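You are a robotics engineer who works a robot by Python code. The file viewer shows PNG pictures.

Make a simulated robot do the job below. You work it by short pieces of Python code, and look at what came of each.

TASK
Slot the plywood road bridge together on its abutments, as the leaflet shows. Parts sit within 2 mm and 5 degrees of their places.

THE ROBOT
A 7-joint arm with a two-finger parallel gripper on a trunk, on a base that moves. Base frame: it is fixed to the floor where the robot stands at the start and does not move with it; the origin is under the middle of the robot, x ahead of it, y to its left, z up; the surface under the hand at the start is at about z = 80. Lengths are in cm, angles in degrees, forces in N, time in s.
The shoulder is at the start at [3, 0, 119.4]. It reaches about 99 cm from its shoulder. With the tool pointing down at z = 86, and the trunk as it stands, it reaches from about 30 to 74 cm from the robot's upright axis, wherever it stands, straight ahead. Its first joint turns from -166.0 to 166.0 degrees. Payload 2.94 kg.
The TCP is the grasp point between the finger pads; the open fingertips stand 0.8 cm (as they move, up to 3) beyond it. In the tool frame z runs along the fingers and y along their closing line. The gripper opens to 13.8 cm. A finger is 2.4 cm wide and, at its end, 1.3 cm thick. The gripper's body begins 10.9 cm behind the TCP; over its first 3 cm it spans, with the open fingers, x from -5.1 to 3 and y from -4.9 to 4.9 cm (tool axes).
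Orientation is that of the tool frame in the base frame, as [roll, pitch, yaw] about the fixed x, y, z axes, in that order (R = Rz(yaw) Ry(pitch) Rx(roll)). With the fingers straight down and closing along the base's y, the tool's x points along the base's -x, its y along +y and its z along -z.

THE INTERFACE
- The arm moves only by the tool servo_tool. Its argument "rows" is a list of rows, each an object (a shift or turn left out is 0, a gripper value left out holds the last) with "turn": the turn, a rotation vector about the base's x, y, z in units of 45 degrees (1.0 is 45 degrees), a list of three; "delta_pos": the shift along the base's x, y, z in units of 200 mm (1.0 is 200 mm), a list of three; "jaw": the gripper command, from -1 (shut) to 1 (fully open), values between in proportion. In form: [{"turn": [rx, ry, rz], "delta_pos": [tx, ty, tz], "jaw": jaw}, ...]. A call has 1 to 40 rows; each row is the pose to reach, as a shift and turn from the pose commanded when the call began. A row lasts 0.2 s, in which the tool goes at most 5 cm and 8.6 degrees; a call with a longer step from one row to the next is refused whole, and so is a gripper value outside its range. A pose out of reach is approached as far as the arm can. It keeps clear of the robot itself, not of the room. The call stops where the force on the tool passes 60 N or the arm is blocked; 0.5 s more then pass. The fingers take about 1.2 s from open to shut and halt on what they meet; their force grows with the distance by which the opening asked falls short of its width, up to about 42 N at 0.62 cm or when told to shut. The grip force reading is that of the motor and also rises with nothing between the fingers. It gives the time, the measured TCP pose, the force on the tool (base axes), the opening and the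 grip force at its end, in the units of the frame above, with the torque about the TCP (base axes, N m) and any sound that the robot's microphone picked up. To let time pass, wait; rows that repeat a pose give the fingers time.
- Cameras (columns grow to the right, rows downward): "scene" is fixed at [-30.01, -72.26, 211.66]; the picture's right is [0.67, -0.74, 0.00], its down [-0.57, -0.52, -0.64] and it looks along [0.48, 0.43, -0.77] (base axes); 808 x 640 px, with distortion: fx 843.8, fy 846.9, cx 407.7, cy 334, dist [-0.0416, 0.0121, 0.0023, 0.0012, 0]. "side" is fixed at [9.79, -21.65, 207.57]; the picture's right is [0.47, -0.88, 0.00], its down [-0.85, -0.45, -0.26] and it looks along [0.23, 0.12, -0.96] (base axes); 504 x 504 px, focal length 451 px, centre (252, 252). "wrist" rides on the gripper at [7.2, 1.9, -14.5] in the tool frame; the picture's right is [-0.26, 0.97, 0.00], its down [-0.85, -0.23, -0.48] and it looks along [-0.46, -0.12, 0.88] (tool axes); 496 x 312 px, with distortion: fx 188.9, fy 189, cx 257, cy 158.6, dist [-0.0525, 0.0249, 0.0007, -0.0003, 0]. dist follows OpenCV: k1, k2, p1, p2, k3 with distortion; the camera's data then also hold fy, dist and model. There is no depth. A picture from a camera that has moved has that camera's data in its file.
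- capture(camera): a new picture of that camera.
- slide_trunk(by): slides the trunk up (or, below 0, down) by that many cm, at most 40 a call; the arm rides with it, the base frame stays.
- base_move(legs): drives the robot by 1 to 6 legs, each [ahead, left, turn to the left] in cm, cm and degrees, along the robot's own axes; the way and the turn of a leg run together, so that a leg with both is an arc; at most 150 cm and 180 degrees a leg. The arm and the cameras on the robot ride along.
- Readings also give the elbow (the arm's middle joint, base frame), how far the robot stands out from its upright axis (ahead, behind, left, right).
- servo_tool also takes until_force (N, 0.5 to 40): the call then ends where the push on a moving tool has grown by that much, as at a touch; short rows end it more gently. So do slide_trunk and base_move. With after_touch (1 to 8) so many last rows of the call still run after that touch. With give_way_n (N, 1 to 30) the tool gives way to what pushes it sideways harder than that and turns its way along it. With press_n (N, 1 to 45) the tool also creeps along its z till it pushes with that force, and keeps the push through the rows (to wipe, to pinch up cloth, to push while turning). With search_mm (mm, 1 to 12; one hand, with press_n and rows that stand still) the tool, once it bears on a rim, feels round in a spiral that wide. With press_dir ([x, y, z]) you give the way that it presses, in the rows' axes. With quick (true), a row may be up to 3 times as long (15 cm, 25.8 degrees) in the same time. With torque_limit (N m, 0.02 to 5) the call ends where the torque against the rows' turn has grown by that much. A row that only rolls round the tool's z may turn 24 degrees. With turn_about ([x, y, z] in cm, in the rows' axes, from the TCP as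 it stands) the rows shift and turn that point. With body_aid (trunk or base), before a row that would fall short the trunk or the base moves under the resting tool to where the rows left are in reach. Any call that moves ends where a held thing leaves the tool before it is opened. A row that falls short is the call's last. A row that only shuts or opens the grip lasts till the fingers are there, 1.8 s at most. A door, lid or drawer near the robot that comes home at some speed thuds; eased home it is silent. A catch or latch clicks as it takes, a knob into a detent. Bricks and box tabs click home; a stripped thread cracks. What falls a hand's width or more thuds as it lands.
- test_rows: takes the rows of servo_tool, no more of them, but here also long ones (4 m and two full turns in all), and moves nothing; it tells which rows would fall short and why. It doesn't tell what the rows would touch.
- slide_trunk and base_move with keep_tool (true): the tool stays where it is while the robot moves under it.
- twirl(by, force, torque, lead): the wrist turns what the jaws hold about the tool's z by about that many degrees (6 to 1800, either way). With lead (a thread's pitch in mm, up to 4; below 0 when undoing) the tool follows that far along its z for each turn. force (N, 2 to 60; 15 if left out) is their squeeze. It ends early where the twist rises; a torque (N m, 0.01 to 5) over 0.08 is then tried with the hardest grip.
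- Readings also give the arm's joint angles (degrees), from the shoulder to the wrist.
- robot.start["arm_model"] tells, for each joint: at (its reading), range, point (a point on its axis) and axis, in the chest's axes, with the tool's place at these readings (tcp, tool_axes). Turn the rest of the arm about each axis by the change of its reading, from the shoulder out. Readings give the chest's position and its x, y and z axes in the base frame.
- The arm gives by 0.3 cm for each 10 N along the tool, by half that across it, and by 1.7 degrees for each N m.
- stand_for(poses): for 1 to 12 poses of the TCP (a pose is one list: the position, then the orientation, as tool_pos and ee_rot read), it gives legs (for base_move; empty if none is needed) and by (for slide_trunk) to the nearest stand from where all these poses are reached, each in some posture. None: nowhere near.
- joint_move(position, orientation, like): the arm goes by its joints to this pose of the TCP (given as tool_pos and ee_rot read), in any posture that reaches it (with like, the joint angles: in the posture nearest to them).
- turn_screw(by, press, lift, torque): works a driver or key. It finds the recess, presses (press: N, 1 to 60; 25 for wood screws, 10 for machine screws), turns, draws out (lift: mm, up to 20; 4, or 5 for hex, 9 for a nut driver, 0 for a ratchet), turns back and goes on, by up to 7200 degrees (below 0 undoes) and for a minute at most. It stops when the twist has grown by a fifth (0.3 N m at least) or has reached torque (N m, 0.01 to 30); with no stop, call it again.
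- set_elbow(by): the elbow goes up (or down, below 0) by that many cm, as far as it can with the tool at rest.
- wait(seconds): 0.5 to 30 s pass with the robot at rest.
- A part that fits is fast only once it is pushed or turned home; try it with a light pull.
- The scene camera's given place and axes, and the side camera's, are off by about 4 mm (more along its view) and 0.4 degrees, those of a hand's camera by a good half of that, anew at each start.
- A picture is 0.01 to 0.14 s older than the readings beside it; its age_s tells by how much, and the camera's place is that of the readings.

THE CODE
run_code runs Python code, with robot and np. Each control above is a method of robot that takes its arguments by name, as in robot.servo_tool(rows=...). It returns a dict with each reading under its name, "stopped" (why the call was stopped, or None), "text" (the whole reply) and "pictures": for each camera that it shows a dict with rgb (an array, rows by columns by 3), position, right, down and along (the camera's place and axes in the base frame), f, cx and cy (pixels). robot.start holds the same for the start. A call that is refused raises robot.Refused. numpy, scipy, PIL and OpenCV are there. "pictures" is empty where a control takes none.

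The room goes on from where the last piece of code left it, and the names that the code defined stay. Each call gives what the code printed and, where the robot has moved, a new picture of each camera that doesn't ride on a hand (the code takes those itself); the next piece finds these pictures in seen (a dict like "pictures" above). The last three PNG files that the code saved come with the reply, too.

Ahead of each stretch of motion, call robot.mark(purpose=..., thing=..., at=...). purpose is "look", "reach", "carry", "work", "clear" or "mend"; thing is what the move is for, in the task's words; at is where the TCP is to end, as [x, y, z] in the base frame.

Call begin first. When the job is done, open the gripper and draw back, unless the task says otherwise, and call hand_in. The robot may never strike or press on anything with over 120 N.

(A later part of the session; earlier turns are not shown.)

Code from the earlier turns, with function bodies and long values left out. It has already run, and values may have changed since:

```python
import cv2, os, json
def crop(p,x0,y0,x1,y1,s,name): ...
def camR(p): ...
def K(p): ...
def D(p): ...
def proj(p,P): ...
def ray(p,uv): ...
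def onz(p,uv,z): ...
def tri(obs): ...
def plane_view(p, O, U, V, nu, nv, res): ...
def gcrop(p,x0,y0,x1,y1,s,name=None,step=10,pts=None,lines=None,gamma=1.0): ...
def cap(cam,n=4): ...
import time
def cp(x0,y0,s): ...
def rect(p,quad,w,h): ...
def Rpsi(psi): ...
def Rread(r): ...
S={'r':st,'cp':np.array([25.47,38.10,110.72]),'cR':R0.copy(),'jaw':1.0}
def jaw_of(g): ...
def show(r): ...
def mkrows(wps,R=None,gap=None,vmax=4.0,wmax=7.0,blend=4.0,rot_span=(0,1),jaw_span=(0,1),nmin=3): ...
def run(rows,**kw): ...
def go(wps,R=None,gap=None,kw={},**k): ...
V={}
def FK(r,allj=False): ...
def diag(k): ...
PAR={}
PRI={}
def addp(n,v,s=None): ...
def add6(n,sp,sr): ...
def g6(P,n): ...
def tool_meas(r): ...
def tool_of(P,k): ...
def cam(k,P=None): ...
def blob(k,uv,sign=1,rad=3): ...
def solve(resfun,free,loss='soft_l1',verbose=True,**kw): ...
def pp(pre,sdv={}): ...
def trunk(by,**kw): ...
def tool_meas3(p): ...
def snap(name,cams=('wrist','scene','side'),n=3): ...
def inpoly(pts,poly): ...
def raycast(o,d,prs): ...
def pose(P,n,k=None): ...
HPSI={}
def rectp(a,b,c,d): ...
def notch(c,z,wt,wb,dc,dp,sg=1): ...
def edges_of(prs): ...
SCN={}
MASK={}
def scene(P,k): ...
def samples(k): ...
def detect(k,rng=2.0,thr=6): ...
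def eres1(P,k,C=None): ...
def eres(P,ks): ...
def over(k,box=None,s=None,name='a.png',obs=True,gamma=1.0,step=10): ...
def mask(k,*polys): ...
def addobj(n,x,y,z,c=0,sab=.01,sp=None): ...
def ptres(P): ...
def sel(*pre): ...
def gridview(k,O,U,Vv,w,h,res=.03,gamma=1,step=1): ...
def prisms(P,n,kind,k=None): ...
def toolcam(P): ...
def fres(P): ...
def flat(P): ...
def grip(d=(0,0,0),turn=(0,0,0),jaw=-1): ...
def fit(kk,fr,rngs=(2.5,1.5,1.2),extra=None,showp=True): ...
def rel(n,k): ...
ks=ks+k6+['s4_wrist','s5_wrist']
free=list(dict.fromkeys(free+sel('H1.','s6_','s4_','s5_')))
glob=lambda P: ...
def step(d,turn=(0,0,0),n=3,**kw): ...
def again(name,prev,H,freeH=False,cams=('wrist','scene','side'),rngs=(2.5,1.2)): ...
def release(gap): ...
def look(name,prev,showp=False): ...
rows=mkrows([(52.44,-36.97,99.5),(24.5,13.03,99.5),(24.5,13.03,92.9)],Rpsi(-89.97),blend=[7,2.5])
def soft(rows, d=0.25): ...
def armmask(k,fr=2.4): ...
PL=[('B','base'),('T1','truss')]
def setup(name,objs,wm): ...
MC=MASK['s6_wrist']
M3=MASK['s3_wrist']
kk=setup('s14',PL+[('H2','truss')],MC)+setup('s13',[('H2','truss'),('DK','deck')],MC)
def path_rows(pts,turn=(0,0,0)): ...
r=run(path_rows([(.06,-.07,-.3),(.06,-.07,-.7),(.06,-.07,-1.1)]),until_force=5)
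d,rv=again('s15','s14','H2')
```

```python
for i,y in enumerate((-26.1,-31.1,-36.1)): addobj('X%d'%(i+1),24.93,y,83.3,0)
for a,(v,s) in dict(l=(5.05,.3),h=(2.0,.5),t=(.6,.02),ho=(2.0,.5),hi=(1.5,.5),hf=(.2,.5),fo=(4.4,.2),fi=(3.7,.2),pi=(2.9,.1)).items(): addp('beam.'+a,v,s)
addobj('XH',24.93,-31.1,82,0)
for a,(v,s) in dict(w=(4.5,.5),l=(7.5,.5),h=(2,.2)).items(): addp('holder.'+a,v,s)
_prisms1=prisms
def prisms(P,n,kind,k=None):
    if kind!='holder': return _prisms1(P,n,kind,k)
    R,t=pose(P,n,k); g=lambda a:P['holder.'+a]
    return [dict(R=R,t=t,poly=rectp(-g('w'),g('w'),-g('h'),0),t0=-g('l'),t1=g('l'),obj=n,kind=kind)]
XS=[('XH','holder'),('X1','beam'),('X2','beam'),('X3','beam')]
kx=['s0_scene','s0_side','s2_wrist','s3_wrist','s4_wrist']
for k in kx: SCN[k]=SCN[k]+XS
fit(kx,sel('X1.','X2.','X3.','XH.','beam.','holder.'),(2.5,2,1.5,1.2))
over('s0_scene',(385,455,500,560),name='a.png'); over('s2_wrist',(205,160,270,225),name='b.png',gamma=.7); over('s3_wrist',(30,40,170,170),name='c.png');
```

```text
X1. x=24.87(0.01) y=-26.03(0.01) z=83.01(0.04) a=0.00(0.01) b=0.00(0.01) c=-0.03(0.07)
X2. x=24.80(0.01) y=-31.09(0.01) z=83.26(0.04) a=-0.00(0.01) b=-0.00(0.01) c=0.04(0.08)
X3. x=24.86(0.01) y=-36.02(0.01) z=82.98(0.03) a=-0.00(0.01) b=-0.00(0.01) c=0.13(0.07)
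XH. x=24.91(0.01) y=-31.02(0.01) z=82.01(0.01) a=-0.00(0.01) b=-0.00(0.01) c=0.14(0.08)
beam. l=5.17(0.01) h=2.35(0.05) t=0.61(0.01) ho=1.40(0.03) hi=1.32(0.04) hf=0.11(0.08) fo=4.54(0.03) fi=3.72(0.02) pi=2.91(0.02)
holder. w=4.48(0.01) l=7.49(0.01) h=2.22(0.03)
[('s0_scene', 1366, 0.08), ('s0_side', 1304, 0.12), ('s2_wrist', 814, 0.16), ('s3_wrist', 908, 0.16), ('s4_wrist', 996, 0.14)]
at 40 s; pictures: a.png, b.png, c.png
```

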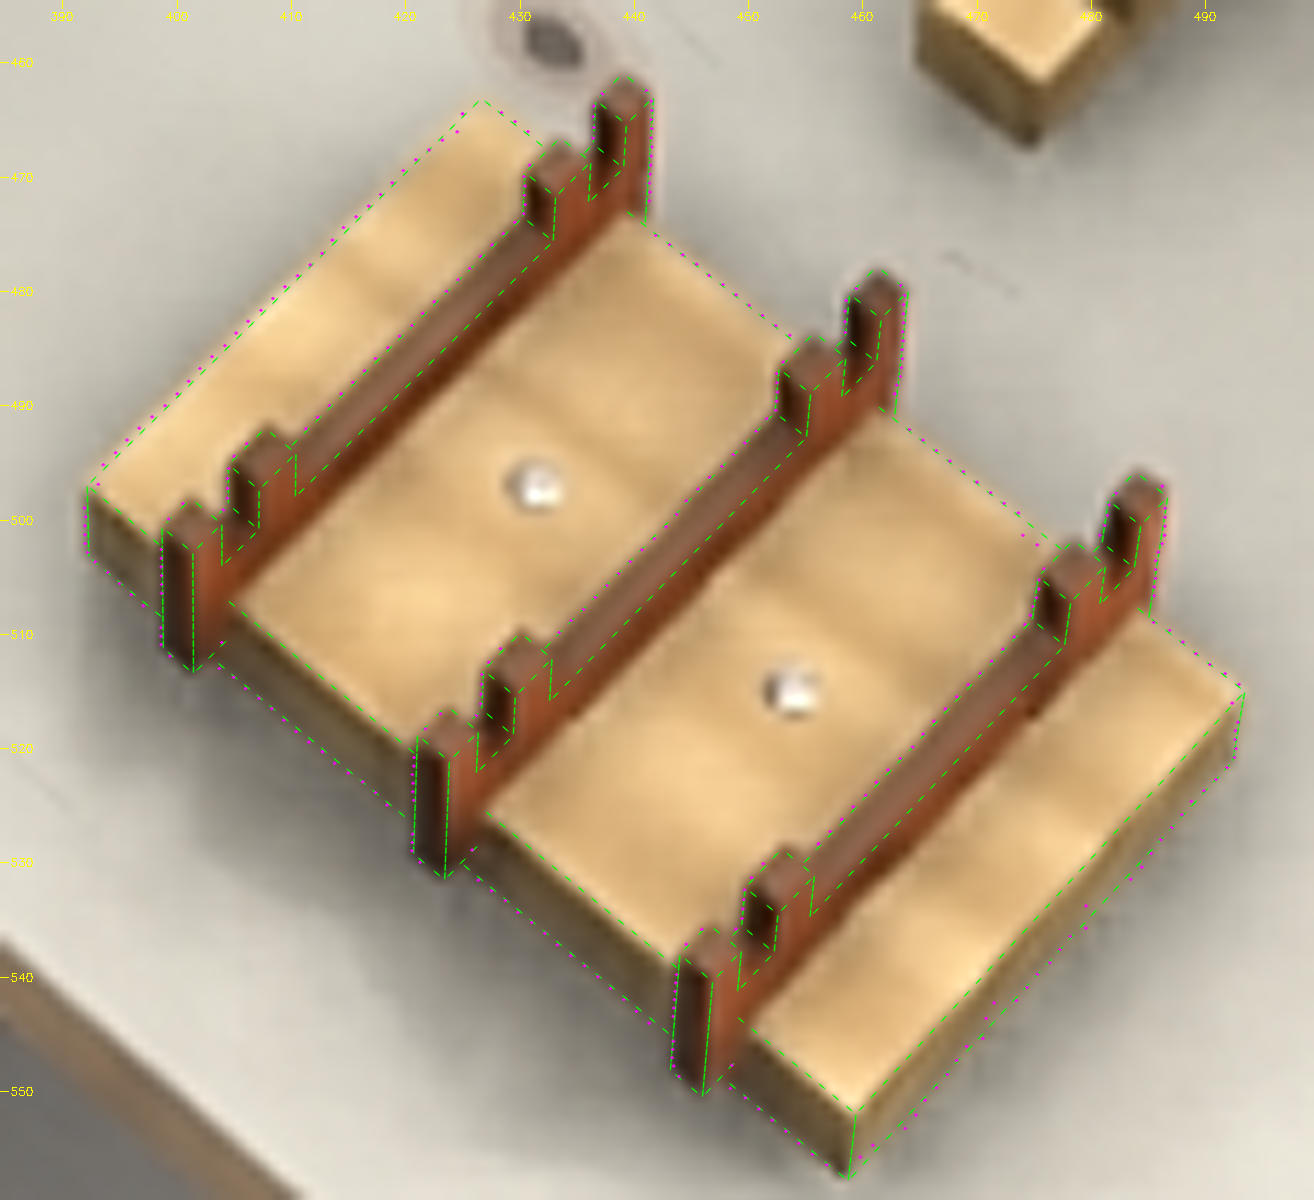

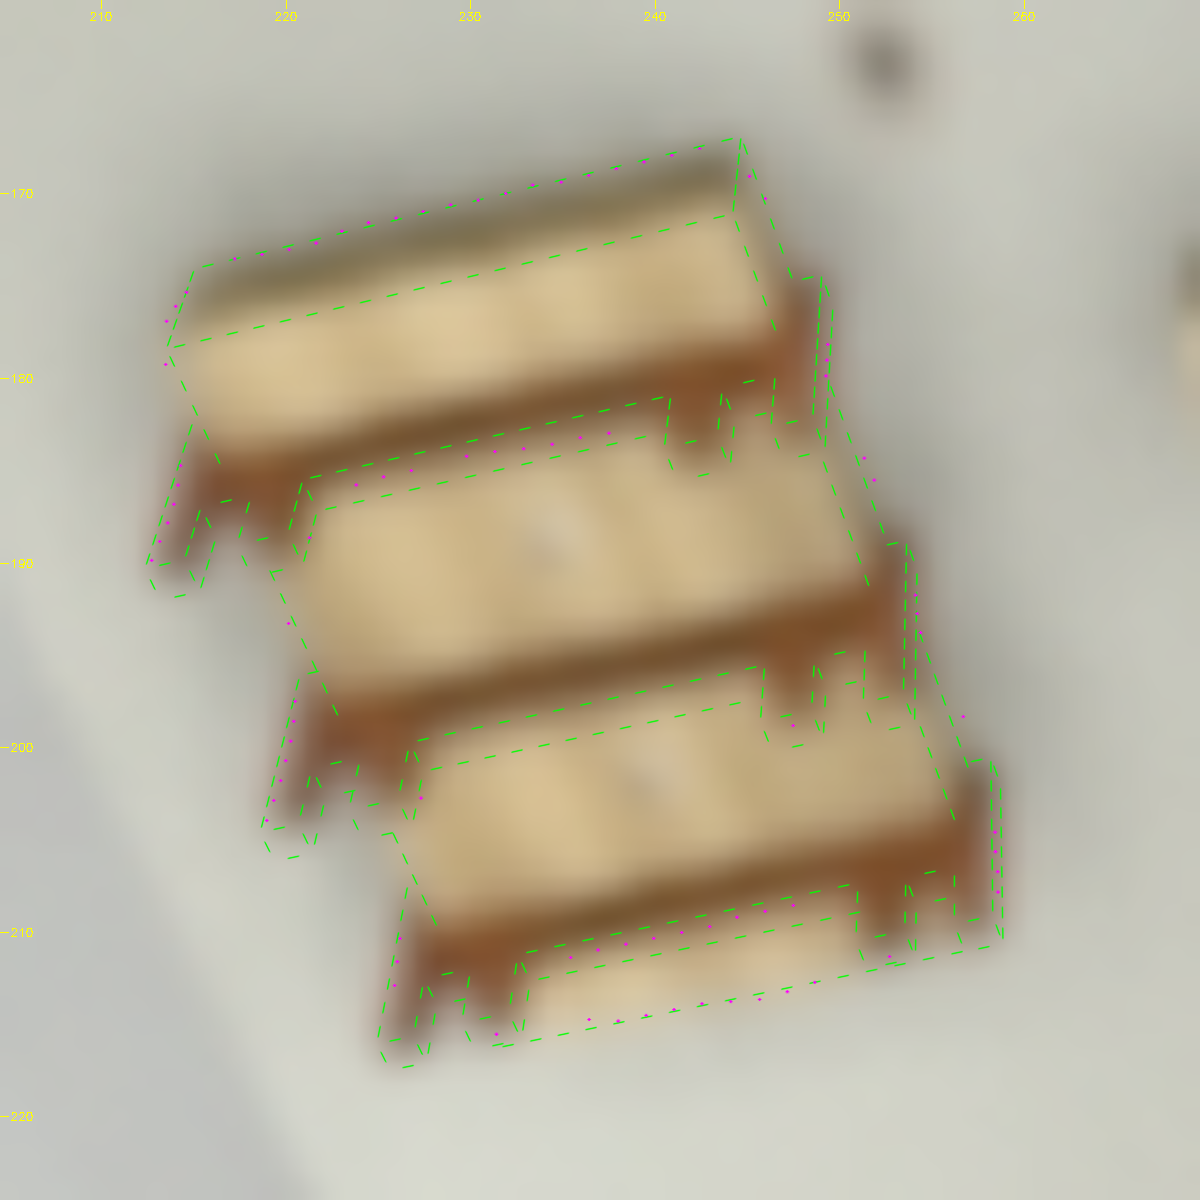

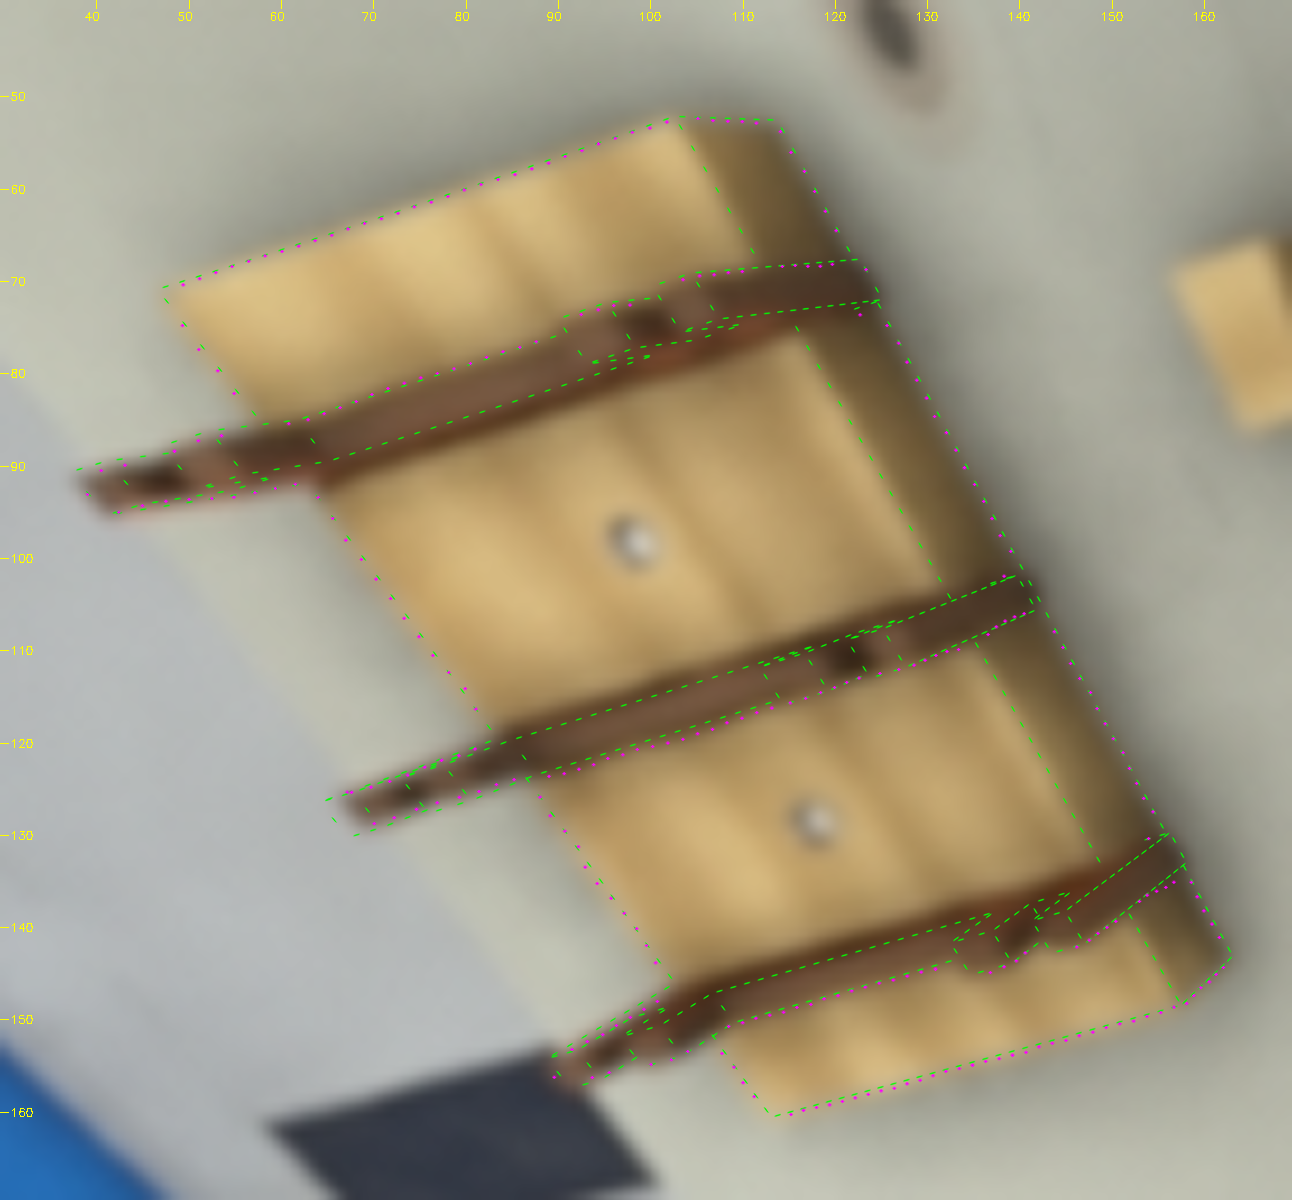

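```python
robot.mark(purpose='clear',thing='second truss',at=[24.57,12.95,97])
release(2.6)
robot.mark(purpose='reach',thing='first cross beam',at=[24.87,-26.03,85.15])
def tgo(wps,R=None,gap=None,kw={},**k):
    rows=soft(mkrows(wps,R,gap,**k)); t=robot.test_rows(rows=rows); print(len(rows),t['text'])
    if 'every row' in t['text']: return run(rows,**kw)
tgo([(24.57,12.93,99),(27,-8,98),(24.87,-26.03,95),(24.87,-26.03,89.5)],Rpsi(0),blend=[5,8,3],rot_span=(.13,.9))
p=snap('s17'); diag('s17_wrist')
addobj('T2',24.55,13.0,89.6,0.03,sab=.5); PL.append(('T2','truss'))
kk=setup('s17',PL+XS,M3)
fit(kk,sel('T1.','T2.','s17_')); rel('T1',None); rel('T2',None)
over('s17_wrist',name='a.png'); gcrop(V['s17_scene'],160,250,410,475,5.5,'b.png');
```

```text
t 41.0 pos [24.68, 12.94, 89.82] rot [-179.9, 0.0, 90.1] F [-0.2, 0.0, -0.4] T [0.03, 0.01, 0.01] gap 2.59 0.1 q [-57.6, -5.7, -25.5, 145.3, -3.9, 39.9, 125.0] chest [-0.03, -0.06, 105.52] stop None
  cmd [24.57 12.93 89.67]
21 every row is in reach
t 45.6 pos [24.65, -26.02, 89.6] rot [179.7, -0.1, -180.0] F [0.0, -0.3, 0.3] T [-0.01, 0.02, 0.0] gap 2.59 0.1 q [-59.6, -58.2, -83.7, 130.8, -61.2, 74.2, 8.0] chest [-0.04, -0.06, 105.49] stop None
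  cmd [ 24.87 -26.03  89.5 ]
s17 cam in tool [  7.17   1.89 -14.57] in cmd [  7.36   1.82 -14.69]
s17_wrist FK [ 24.65 -26.04  89.58] read [24.65, -26.02, 89.6] cmd [ 24.87 -26.03  89.5 ] fromcam [ 24.7  -26.07  89.68] | rot err FK [0.21 0.12 0.06] read [ 0.3  0.1 -0. ] cam [0.13 0.04 0.07]
T1. x=29.27(0.02) y=13.05(0.03) z=89.69(0.04) a=-0.21(0.10) b=0.72(0.15) c=-0.04(0.05)
T2. x=24.55(0.02) y=12.93(0.04) z=89.67(0.04) a=-0.28(0.16) b=-0.00(0.16) c=-0.12(0.06)
s17_wrist. x=-0.07(0.01) y=-0.06(0.01) z=0.02(0.01) a=0.02(0.04) b=-0.04(0.04) c=-0.13(0.02)
[('s17_wrist', 645, 0.16), ('s17_scene', 1090, 0.14), ('s17_side', 681, 0.12)]
T1 world [29.27 13.05 89.69] rel B [2.37 0.04 0.75] rot [-0.21  0.72 -0.07]
T2 world [24.55 12.93 89.67] rel B [-2.35 -0.08  0.73] rot [-0.28 -0.   -0.15]
at 46 s; pictures: scene, side, a.png, b.png
```

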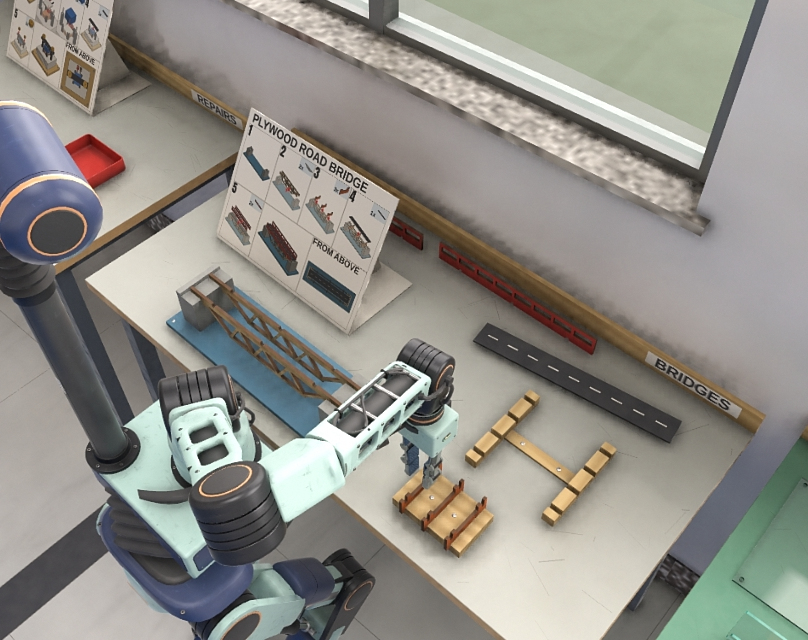

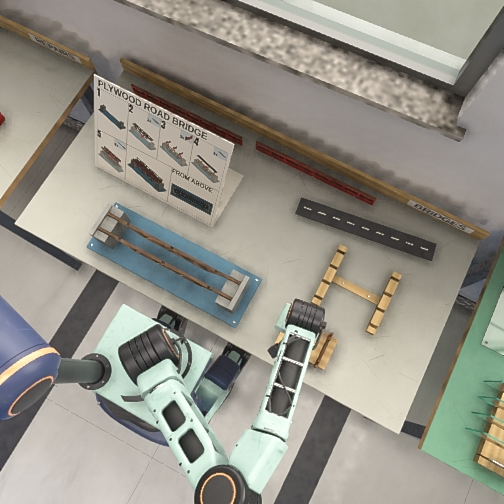

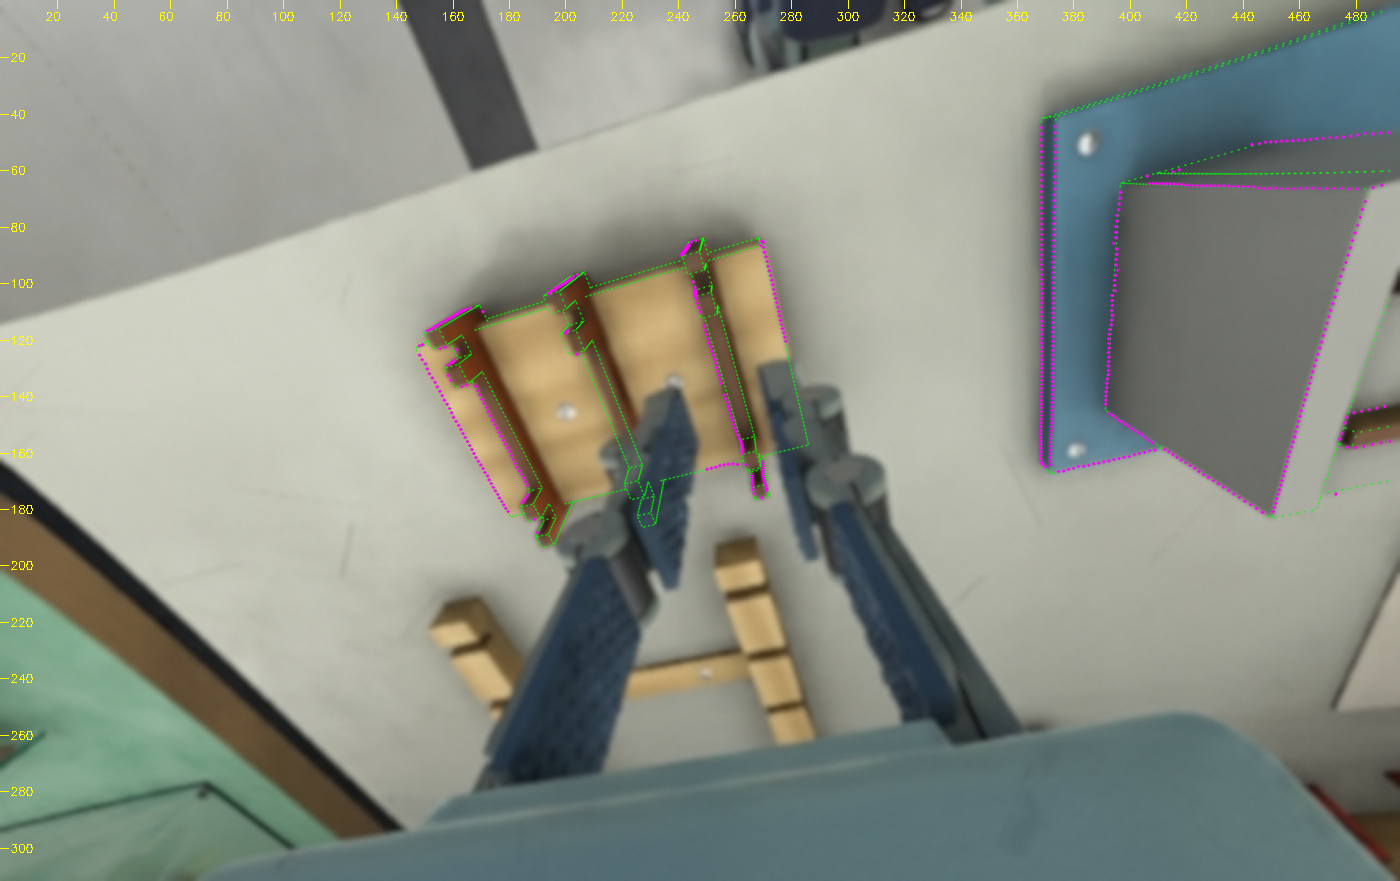

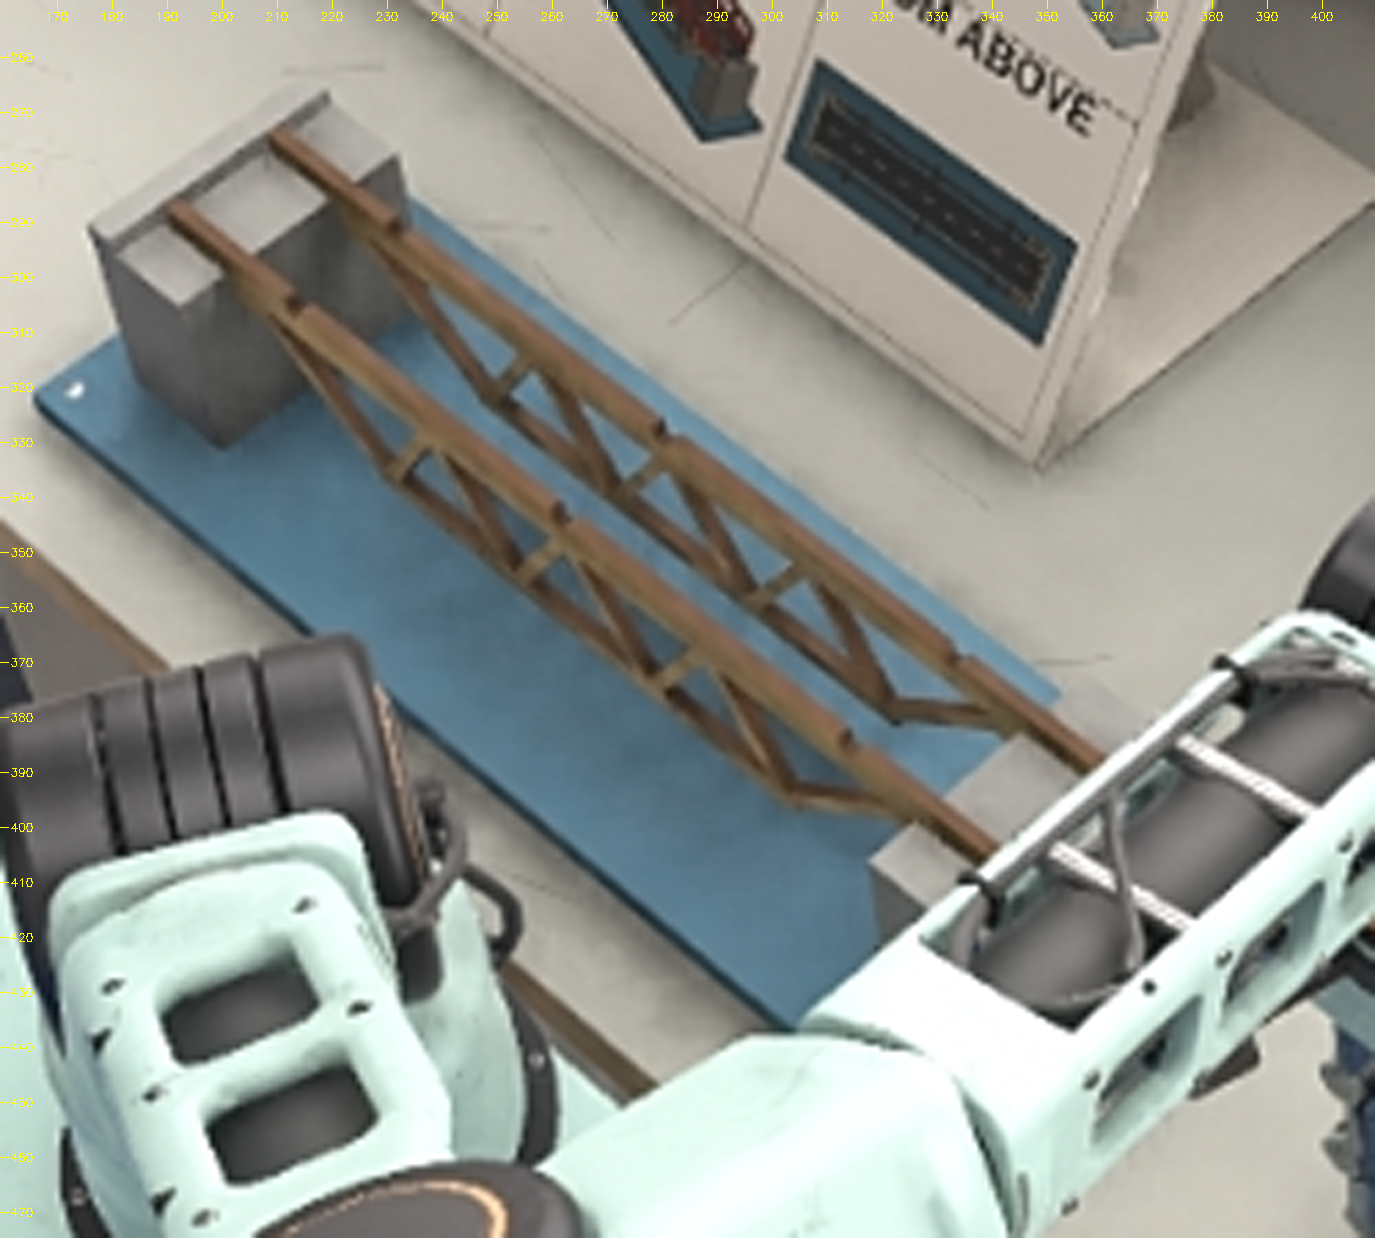

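```python
print(S['r']['elbow'])
ks=ks+['s17_wrist','s17_scene','s17_side','s11_wrist']
SCN['s11_wrist']=SCN['s11_wrist']+XS
for n in('T1','T2'): PRI[n+'.a']=(0,.03)
free=list(dict.fromkeys(free+sel('s17_','s11_','T1.','T2.','X1.','X2.','X3.','XH.','beam.','holder.')))
def flat(P): return np.array([P['B.z']-P['base.ah']-P['base.pt']-P['p_spot.z'],P['R1.z']-P['rail.h']-P['p_spot.z'],P['TA.z']-P['TB.z'],2*(P['X1.z']-P['X2.z']),2*(P['X3.z']-P['X2.z'])])/.04
t=time.time()
fit(ks,free,(1.2,),glob); print(time.time()-t); rel('T1',None); rel('T2',None); print(tool_of(PAR,'s17_wrist')[0])
over('s17_wrist',(140,75,295,200),name='a.png',gamma=.8);
```

```text
[-9.47, -27.85, 124.87]
B. x=26.89(0.03) y=13.03(0.03) z=88.96(0.08) a=0.00(0.01) b=0.00(0.01) c=0.06(0.04)
DK. x=62.70(0.03) y=-31.72(0.04) z=80.94(0.08) a=0.00(0.01) b=0.00(0.01) c=7.84(0.05)
H1. x=0.00(0.02) y=0.02(0.04) z=0.05(0.08) a=0.11(0.10) b=0.53(0.08) c=0.00(0.05)
R1. x=71.03(0.04) y=-10.61(0.04) z=83.75(0.09) a=0.00(0.01) b=0.00(0.01) c=0.07(0.05)
T1. x=29.26(0.03) y=13.10(0.04) z=89.72(0.08) a=-0.01(0.03) b=0.55(0.16) c=0.05(0.05)
T2. x=24.57(0.04) y=13.01(0.05) z=89.61(0.09) a=-0.01(0.03) b=-0.04(0.17) c=-0.03(0.05)
TA. x=47.41(0.03) y=-37.01(0.04) z=87.55(0.08) a=-0.00(0.01) b=-0.00(0.01) c=0.06(0.04)
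TB. x=52.43(0.03) y=-37.00(0.04) z=87.54(0.08) a=0.00(0.01) b=-0.00(0.01) c=0.05(0.04)
X1. x=24.89(0.02) y=-26.01(0.03) z=83.07(0.08) a=0.00(0.01) b=0.00(0.01) c=0.04(0.06)
X2. x=24.85(0.03) y=-31.05(0.03) z=83.19(0.08) a=-0.00(0.01) b=-0.00(0.01) c=-0.13(0.07)
X3. x=24.87(0.03) y=-36.02(0.03) z=83.04(0.08) a=-0.00(0.01) b=0.00(0.01) c=0.10(0.07)
XH. x=24.91(0.03) y=-31.00(0.03) z=82.04(0.08) a=-0.00(0.01) b=-0.00(0.01) c=0.07(0.07)
base. pw=7.96(0.01) pl=24.99(0.02) pt=1.00(0.02) ah=8.03(0.01) aw=5.01(0.00) sc=2.40(0.01) sw=0.47(0.01) sb=0.30(0.01) sd=1.82(0.02) ai=17.46(0.01) awl=21.19(0.01) ao=22.49(0.01) wh=0.66(0.01)
beam. l=5.18(0.01) h=2.41(0.03) t=0.58(0.01) ho=1.36(0.02) hi=1.32(0.02) hf=0.05(0.05) fo=4.51(0.02) fi=3.73(0.01) pi=2.89(0.01)
bias. wrist=-0.05(0.01) scene=0.05(0.01) side=-0.05(0.01)
deck. l=21.00(0.02) w=2.83(0.01) t=0.36(0.04)
fing. x=1.19(0.02) z0=0.79(0.05) z3=2.93(0.11) e=0.03(0.02)
holder. w=4.48(0.01) l=7.50(0.01) h=2.22(0.02)
mount. x=0.16(0.03) y=0.03(0.02) z=0.72(0.07) a=0.01(0.04) b=-0.15(0.04) c=0.12(0.05)
p_rs1. x=44.92(0.05) y=-32.97(0.06) z=80.27(0.13)
p_rs2. x=44.89(0.05) y=-41.06(0.06) z=80.32(0.12)
p_screwL_far. x=33.76(0.08) y=36.84(0.07) z=81.01(0.25)
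p_screwL_near. x=20.18(0.07) y=36.83(0.07) z=80.90(0.15)
p_screwR_far. x=33.80(0.06) y=-10.73(0.06) z=80.85(0.13)
p_screwR_near. x=20.18(0.05) y=-10.85(0.06) z=80.96(0.11)
p_spot. x=31.86(0.03) y=-22.88(0.03) z=79.85(0.08)
p_xs1. x=24.94(0.05) y=-28.60(0.05) z=81.96(0.10)
p_xs2. x=24.97(0.05) y=-33.57(0.05) z=81.96(0.11)
rail. l=19.98(0.02) h=3.88(0.03) t=0.61(0.02) nw=0.54(0.06) nb=0.36(0.05) nd=0.35(0.04)
s0_wrist. x=0.03(0.04) y=-0.02(0.04) z=0.03(0.04) a=0.08(0.05) b=0.09(0.06) c=-0.07(0.04)
s11_wrist. x=-0.01(0.02) y=0.01(0.03) z=-0.01(0.02) a=0.04(0.05) b=-0.00(0.04) c=0.05(0.03)
s17_wrist. x=-0.04(0.03) y=-0.03(0.03) z=0.02(0.02) a=-0.07(0.05) b=-0.05(0.05) c=-0.10(0.04)
s1_wrist. x=-0.00(0.04) y=0.09(0.03) z=0.06(0.03) a=-0.03(0.05) b=0.01(0.06) c=0.05(0.04)
s2_wrist. x=0.00(0.03) y=-0.02(0.03) z=0.02(0.03) a=-0.01(0.05) b=-0.01(0.04) c=0.05(0.03)
s3_wrist. x=0.03(0.02) y=-0.04(0.03) z=0.05(0.02) a=-0.01(0.05) b=-0.05(0.04) c=0.01(0.03)
s4_wrist. x=-0.02(0.02) y=0.00(0.02) z=-0.06(0.02) a=0.00(0.05) b=0.01(0.04) c=0.04(0.03)
s5_wrist. x=0.01(0.02) y=0.04(0.03) z=-0.03(0.03) a=0.00(0.06) b=0.03(0.05) c=0.06(0.04)
s6_wrist. x=-0.02(0.03) y=-0.04(0.04) z=-0.07(0.03) a=-0.06(0.06) b=0.05(0.06) c=-0.08(0.04)
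scene. x=-0.08(0.09) y=-0.19(0.09) z=-0.48(0.12) a=-0.41(0.03) b=0.21(0.03) c=0.03(0.04)
side. x=0.65(0.12) y=-0.18(0.11) z=0.48(0.10) a=-0.15(0.05) b=0.27(0.05) c=0.10(0.04)
truss. l=21.01(0.02) h=2.42(0.02) t=0.56(0.01) ns=14.00(0.02) nw=0.55(0.03) nb=0.36(0.01) nd=0.61(0.02) hm=1.50(0.20) H=6.66(0.03)
[('s0_wrist', 540, 0.3), ('s1_wrist', 337, 0.16), ('s2_wrist', 810, 0.15), ('s3_wrist', 909, 0.12), ('s0_scene', 1363, 0.09), ('s3_scene', 755, 0.12), ('s0_side', 1302, 0.15), ('s6_wrist', 472, 0.17), ('s6_scene', 660, 0.11), ('s6_side', 280, 0.1), ('s4_wrist', 997, 0.12), ('s5_wrist', 707, 0.12), ('s17_wrist', 645, 0.13), ('s17_scene', 1092, 0.12), ('s17_side', 683, 0.12), ('s11_wrist', 827, 0.13)]
54.695170402526855
T1 world [29.26 13.1  89.72] rel B [2.37 0.07 0.77] rot [-0.01  0.55 -0.  ]
T2 world [24.57 13.01 89.61] rel B [-2.31 -0.02  0.65] rot [-0.01 -0.04 -0.09]
[ 24.61 -26.07  89.63]
at 46 s; pictures: a.png
```

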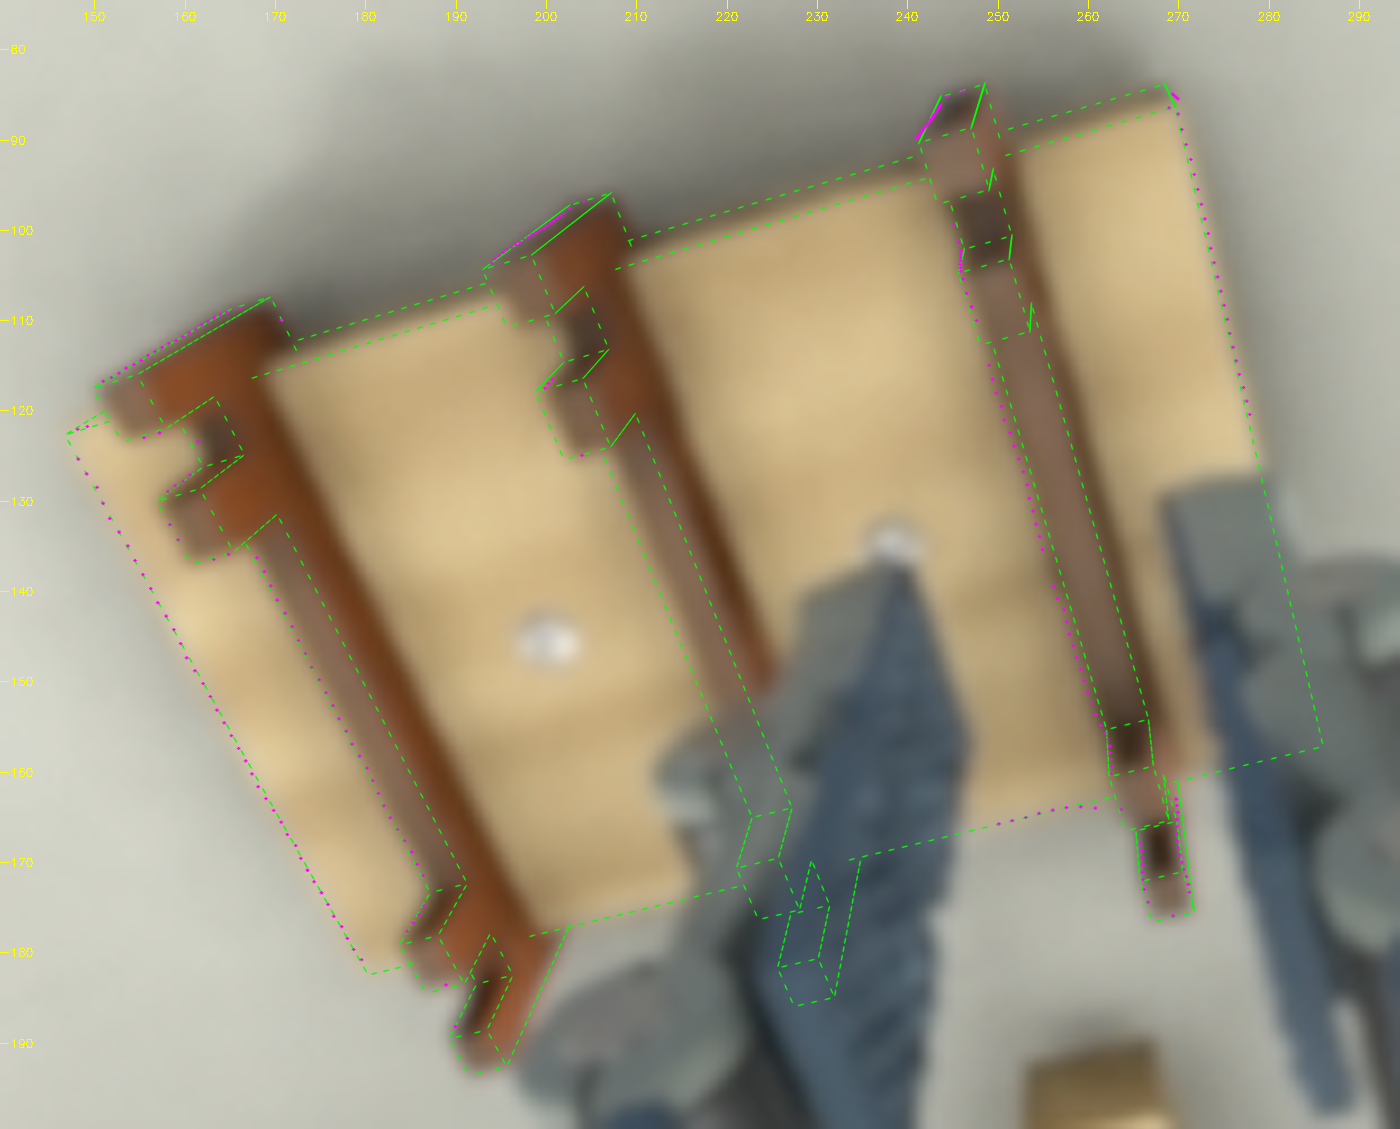

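```python
run(soft(mkrows([(24.93,-26.01,85.2)],Rpsi(0.03),vmax=1.5),.15))
t,R=look('s18','s17')
d=np.array([24.89,-26.01,85.22])-t; d=np.where(np.abs(d)>.07,d*.7,0); print(d)
if np.abs(d).max()<.3 and abs(S['r']['wrist_force'][2])<4:
    grip(d); p=snap('s19'); gcrop(p,130,40,380,260,5,'a.png')
```

```text
t 47.1 pos [24.87, -25.94, 85.25] rot [179.7, -0.1, -180.0] F [0.7, 0.6, -0.2] T [0.03, 0.0, -0.03] gap 2.59 0.1 q [-62.6, -60.4, -90.8, 132.7, -67.6, 70.0, 11.1] chest [-0.03, -0.06, 105.55] stop None
  cmd [ 24.93 -26.01  85.2 ]
s18 cam in tool [  7.17   1.95 -14.56] in cmd [  7.2    1.94 -14.63]
tool [ 24.81 -26.06  85.27] err [-0.12 -0.05  0.07] [ 0.21  0.08 -0.14]
[0.06 0.   0.  ]
t 48.9 pos [24.87, -25.92, 85.25] rot [179.7, -0.1, -180.0] F [-0.3, -0.2, 0.4] T [0.02, 0.02, 0.02] gap 0.61 40.3 q [-62.6, -60.5, -90.8, 132.7, -67.6, 69.9, 11.1] chest [-0.03, -0.06, 105.55] stop None
  cmd [ 24.99 -26.01  85.2 ]
s19 cam in tool [  7.17   1.94 -14.56] in cmd [  7.26   1.95 -14.63]
at 49 s; pictures: scene, side, a.png
```

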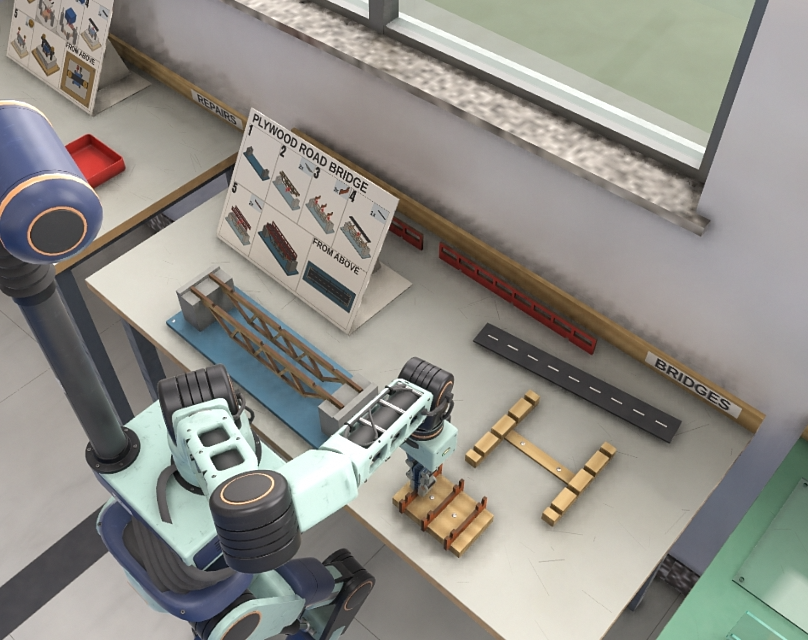

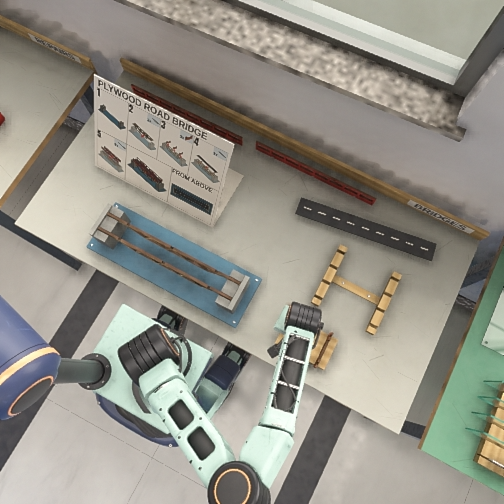

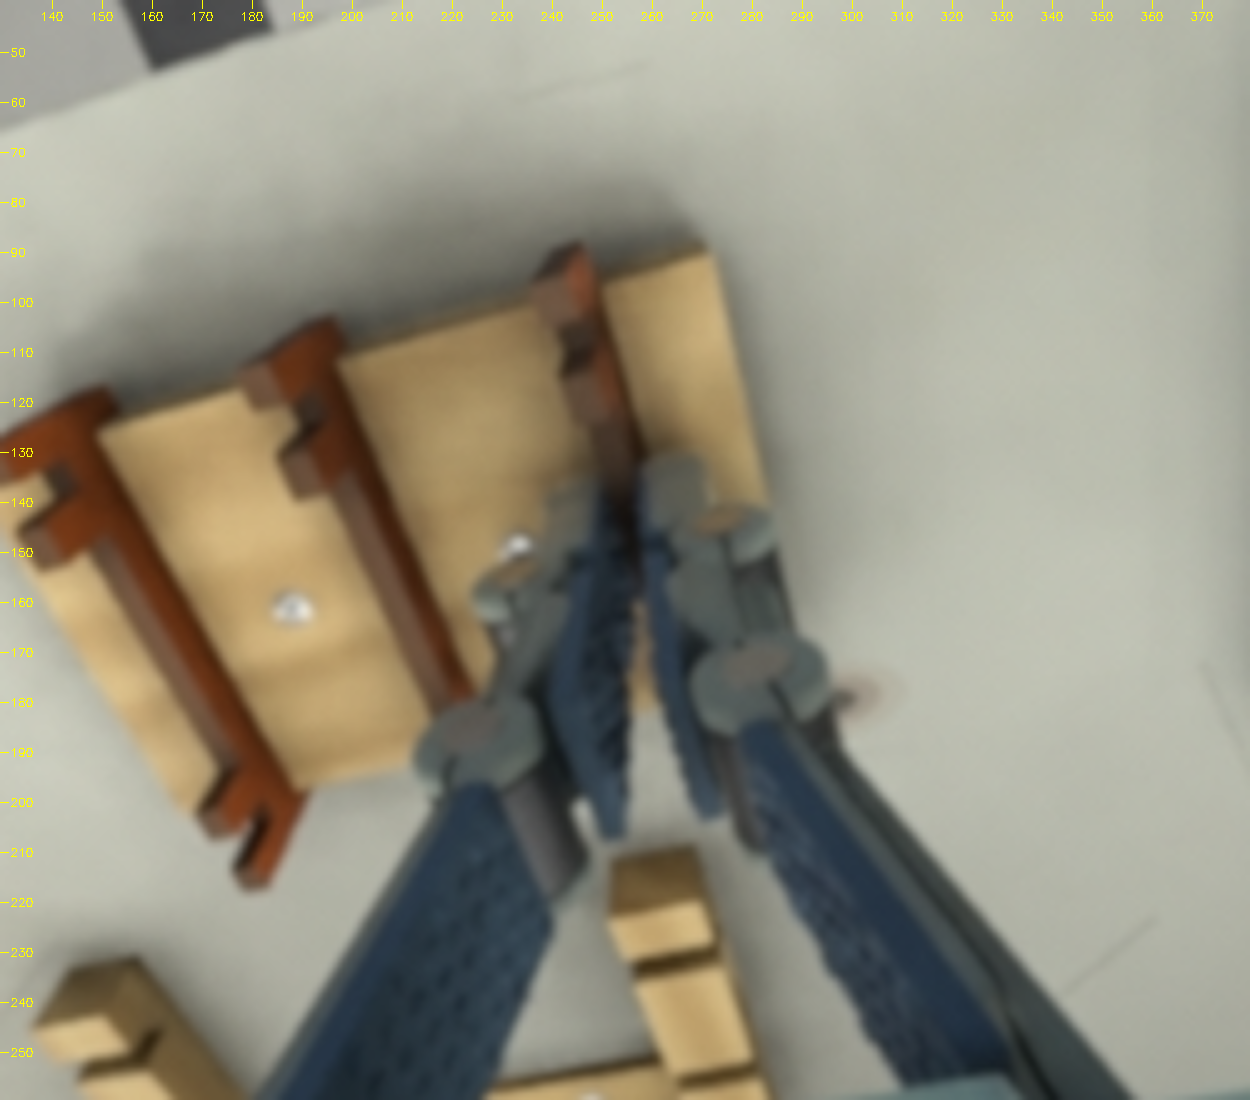

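```python
robot.mark(purpose='carry',thing='first cross beam',at=[26.85,27.05,92.4])
tgo([(24.95,-26.01,98.5),(28.5,0,98.5),(26.85,27.03,98.5),(26.85,27.03,95.2)],Rpsi(0.03),blend=[8,10,2.5])
p=snap('s20'); diag('s20_wrist')
HPSI['H3']=0; addobj('H3',.06,0,-2.2,0,sab=.5,sp=.1); PRI['H3.c']=(0,.2); PRI['H3.y']=(0,.02)
kk=setup('s20',PL+[('H3','beam')],MC)+setup('s19',[('B','base'),XS[0],XS[2],XS[3],('H3','beam')],MC)
fit(kk,sel('H3.','s19_','s20_')); rel('H3','s20_wrist'); print(pose(PAR,'H3','s19_wrist')[1])
over('s20_wrist',(150,50,380,240),name='a.png',gamma=.8); over('s20_scene',(180,240,280,340),name='b.png',gamma=.8); gcrop(p,200,70,320,170,10,'c.png',gamma=.7);
```

```text
21 every row is in reach
t 54.1 pos [26.58, 26.94, 95.12] rot [179.7, -0.1, -180.0] F [-0.1, 0.9, 0.7] T [0.0, 0.02, 0.0] gap 0.61 41.4 q [-157.9, -16.2, -101.2, 123.6, -19.4, 54.7, 67.8] chest [-0.03, -0.06, 105.49] stop None
  cmd [26.85 27.03 95.2 ]
s20 cam in tool [  7.08   2.01 -14.61] in cmd [  7.32   1.84 -14.55]
s20_wrist FK [26.63 26.87 95.13] read [26.58, 26.94, 95.12] cmd [26.85 27.03 95.2 ] fromcam [26.73 26.99 95.25] | rot err FK [ 0.14  0.09 -0.1 ] read [ 0.3   0.1  -0.03] cam [ 0.11 -0.03 -0.09]
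H3. x=0.05(0.01) y=-0.01(0.01) z=-2.13(0.04) a=1.04(0.16) b=-0.55(0.23) c=-0.02(0.14)
s19_wrist. x=-0.07(0.00) y=-0.11(0.01) z=0.01(0.01) a=0.05(0.03) b=0.03(0.05) c=-0.01(0.02)
s20_wrist. x=-0.03(0.01) y=0.05(0.01) z=-0.02(0.01) a=0.02(0.03) b=0.14(0.04) c=0.02(0.01)
[('s20_wrist', 1193, 0.16), ('s20_scene', 814, 0.15), ('s20_side', 349, 0.05), ('s19_wrist', 637, 0.15), ('s19_scene', 710, 0.15), ('s19_side', 355, 0.15)]
H3 world [26.63 26.97 92.99] rel B [-0.24 13.94  4.03] rot [ 1.25 -0.35 -0.09]
[ 24.85 -26.07  83.13]
at 54 s; pictures: scene, side, a.png, b.png, c.png
```

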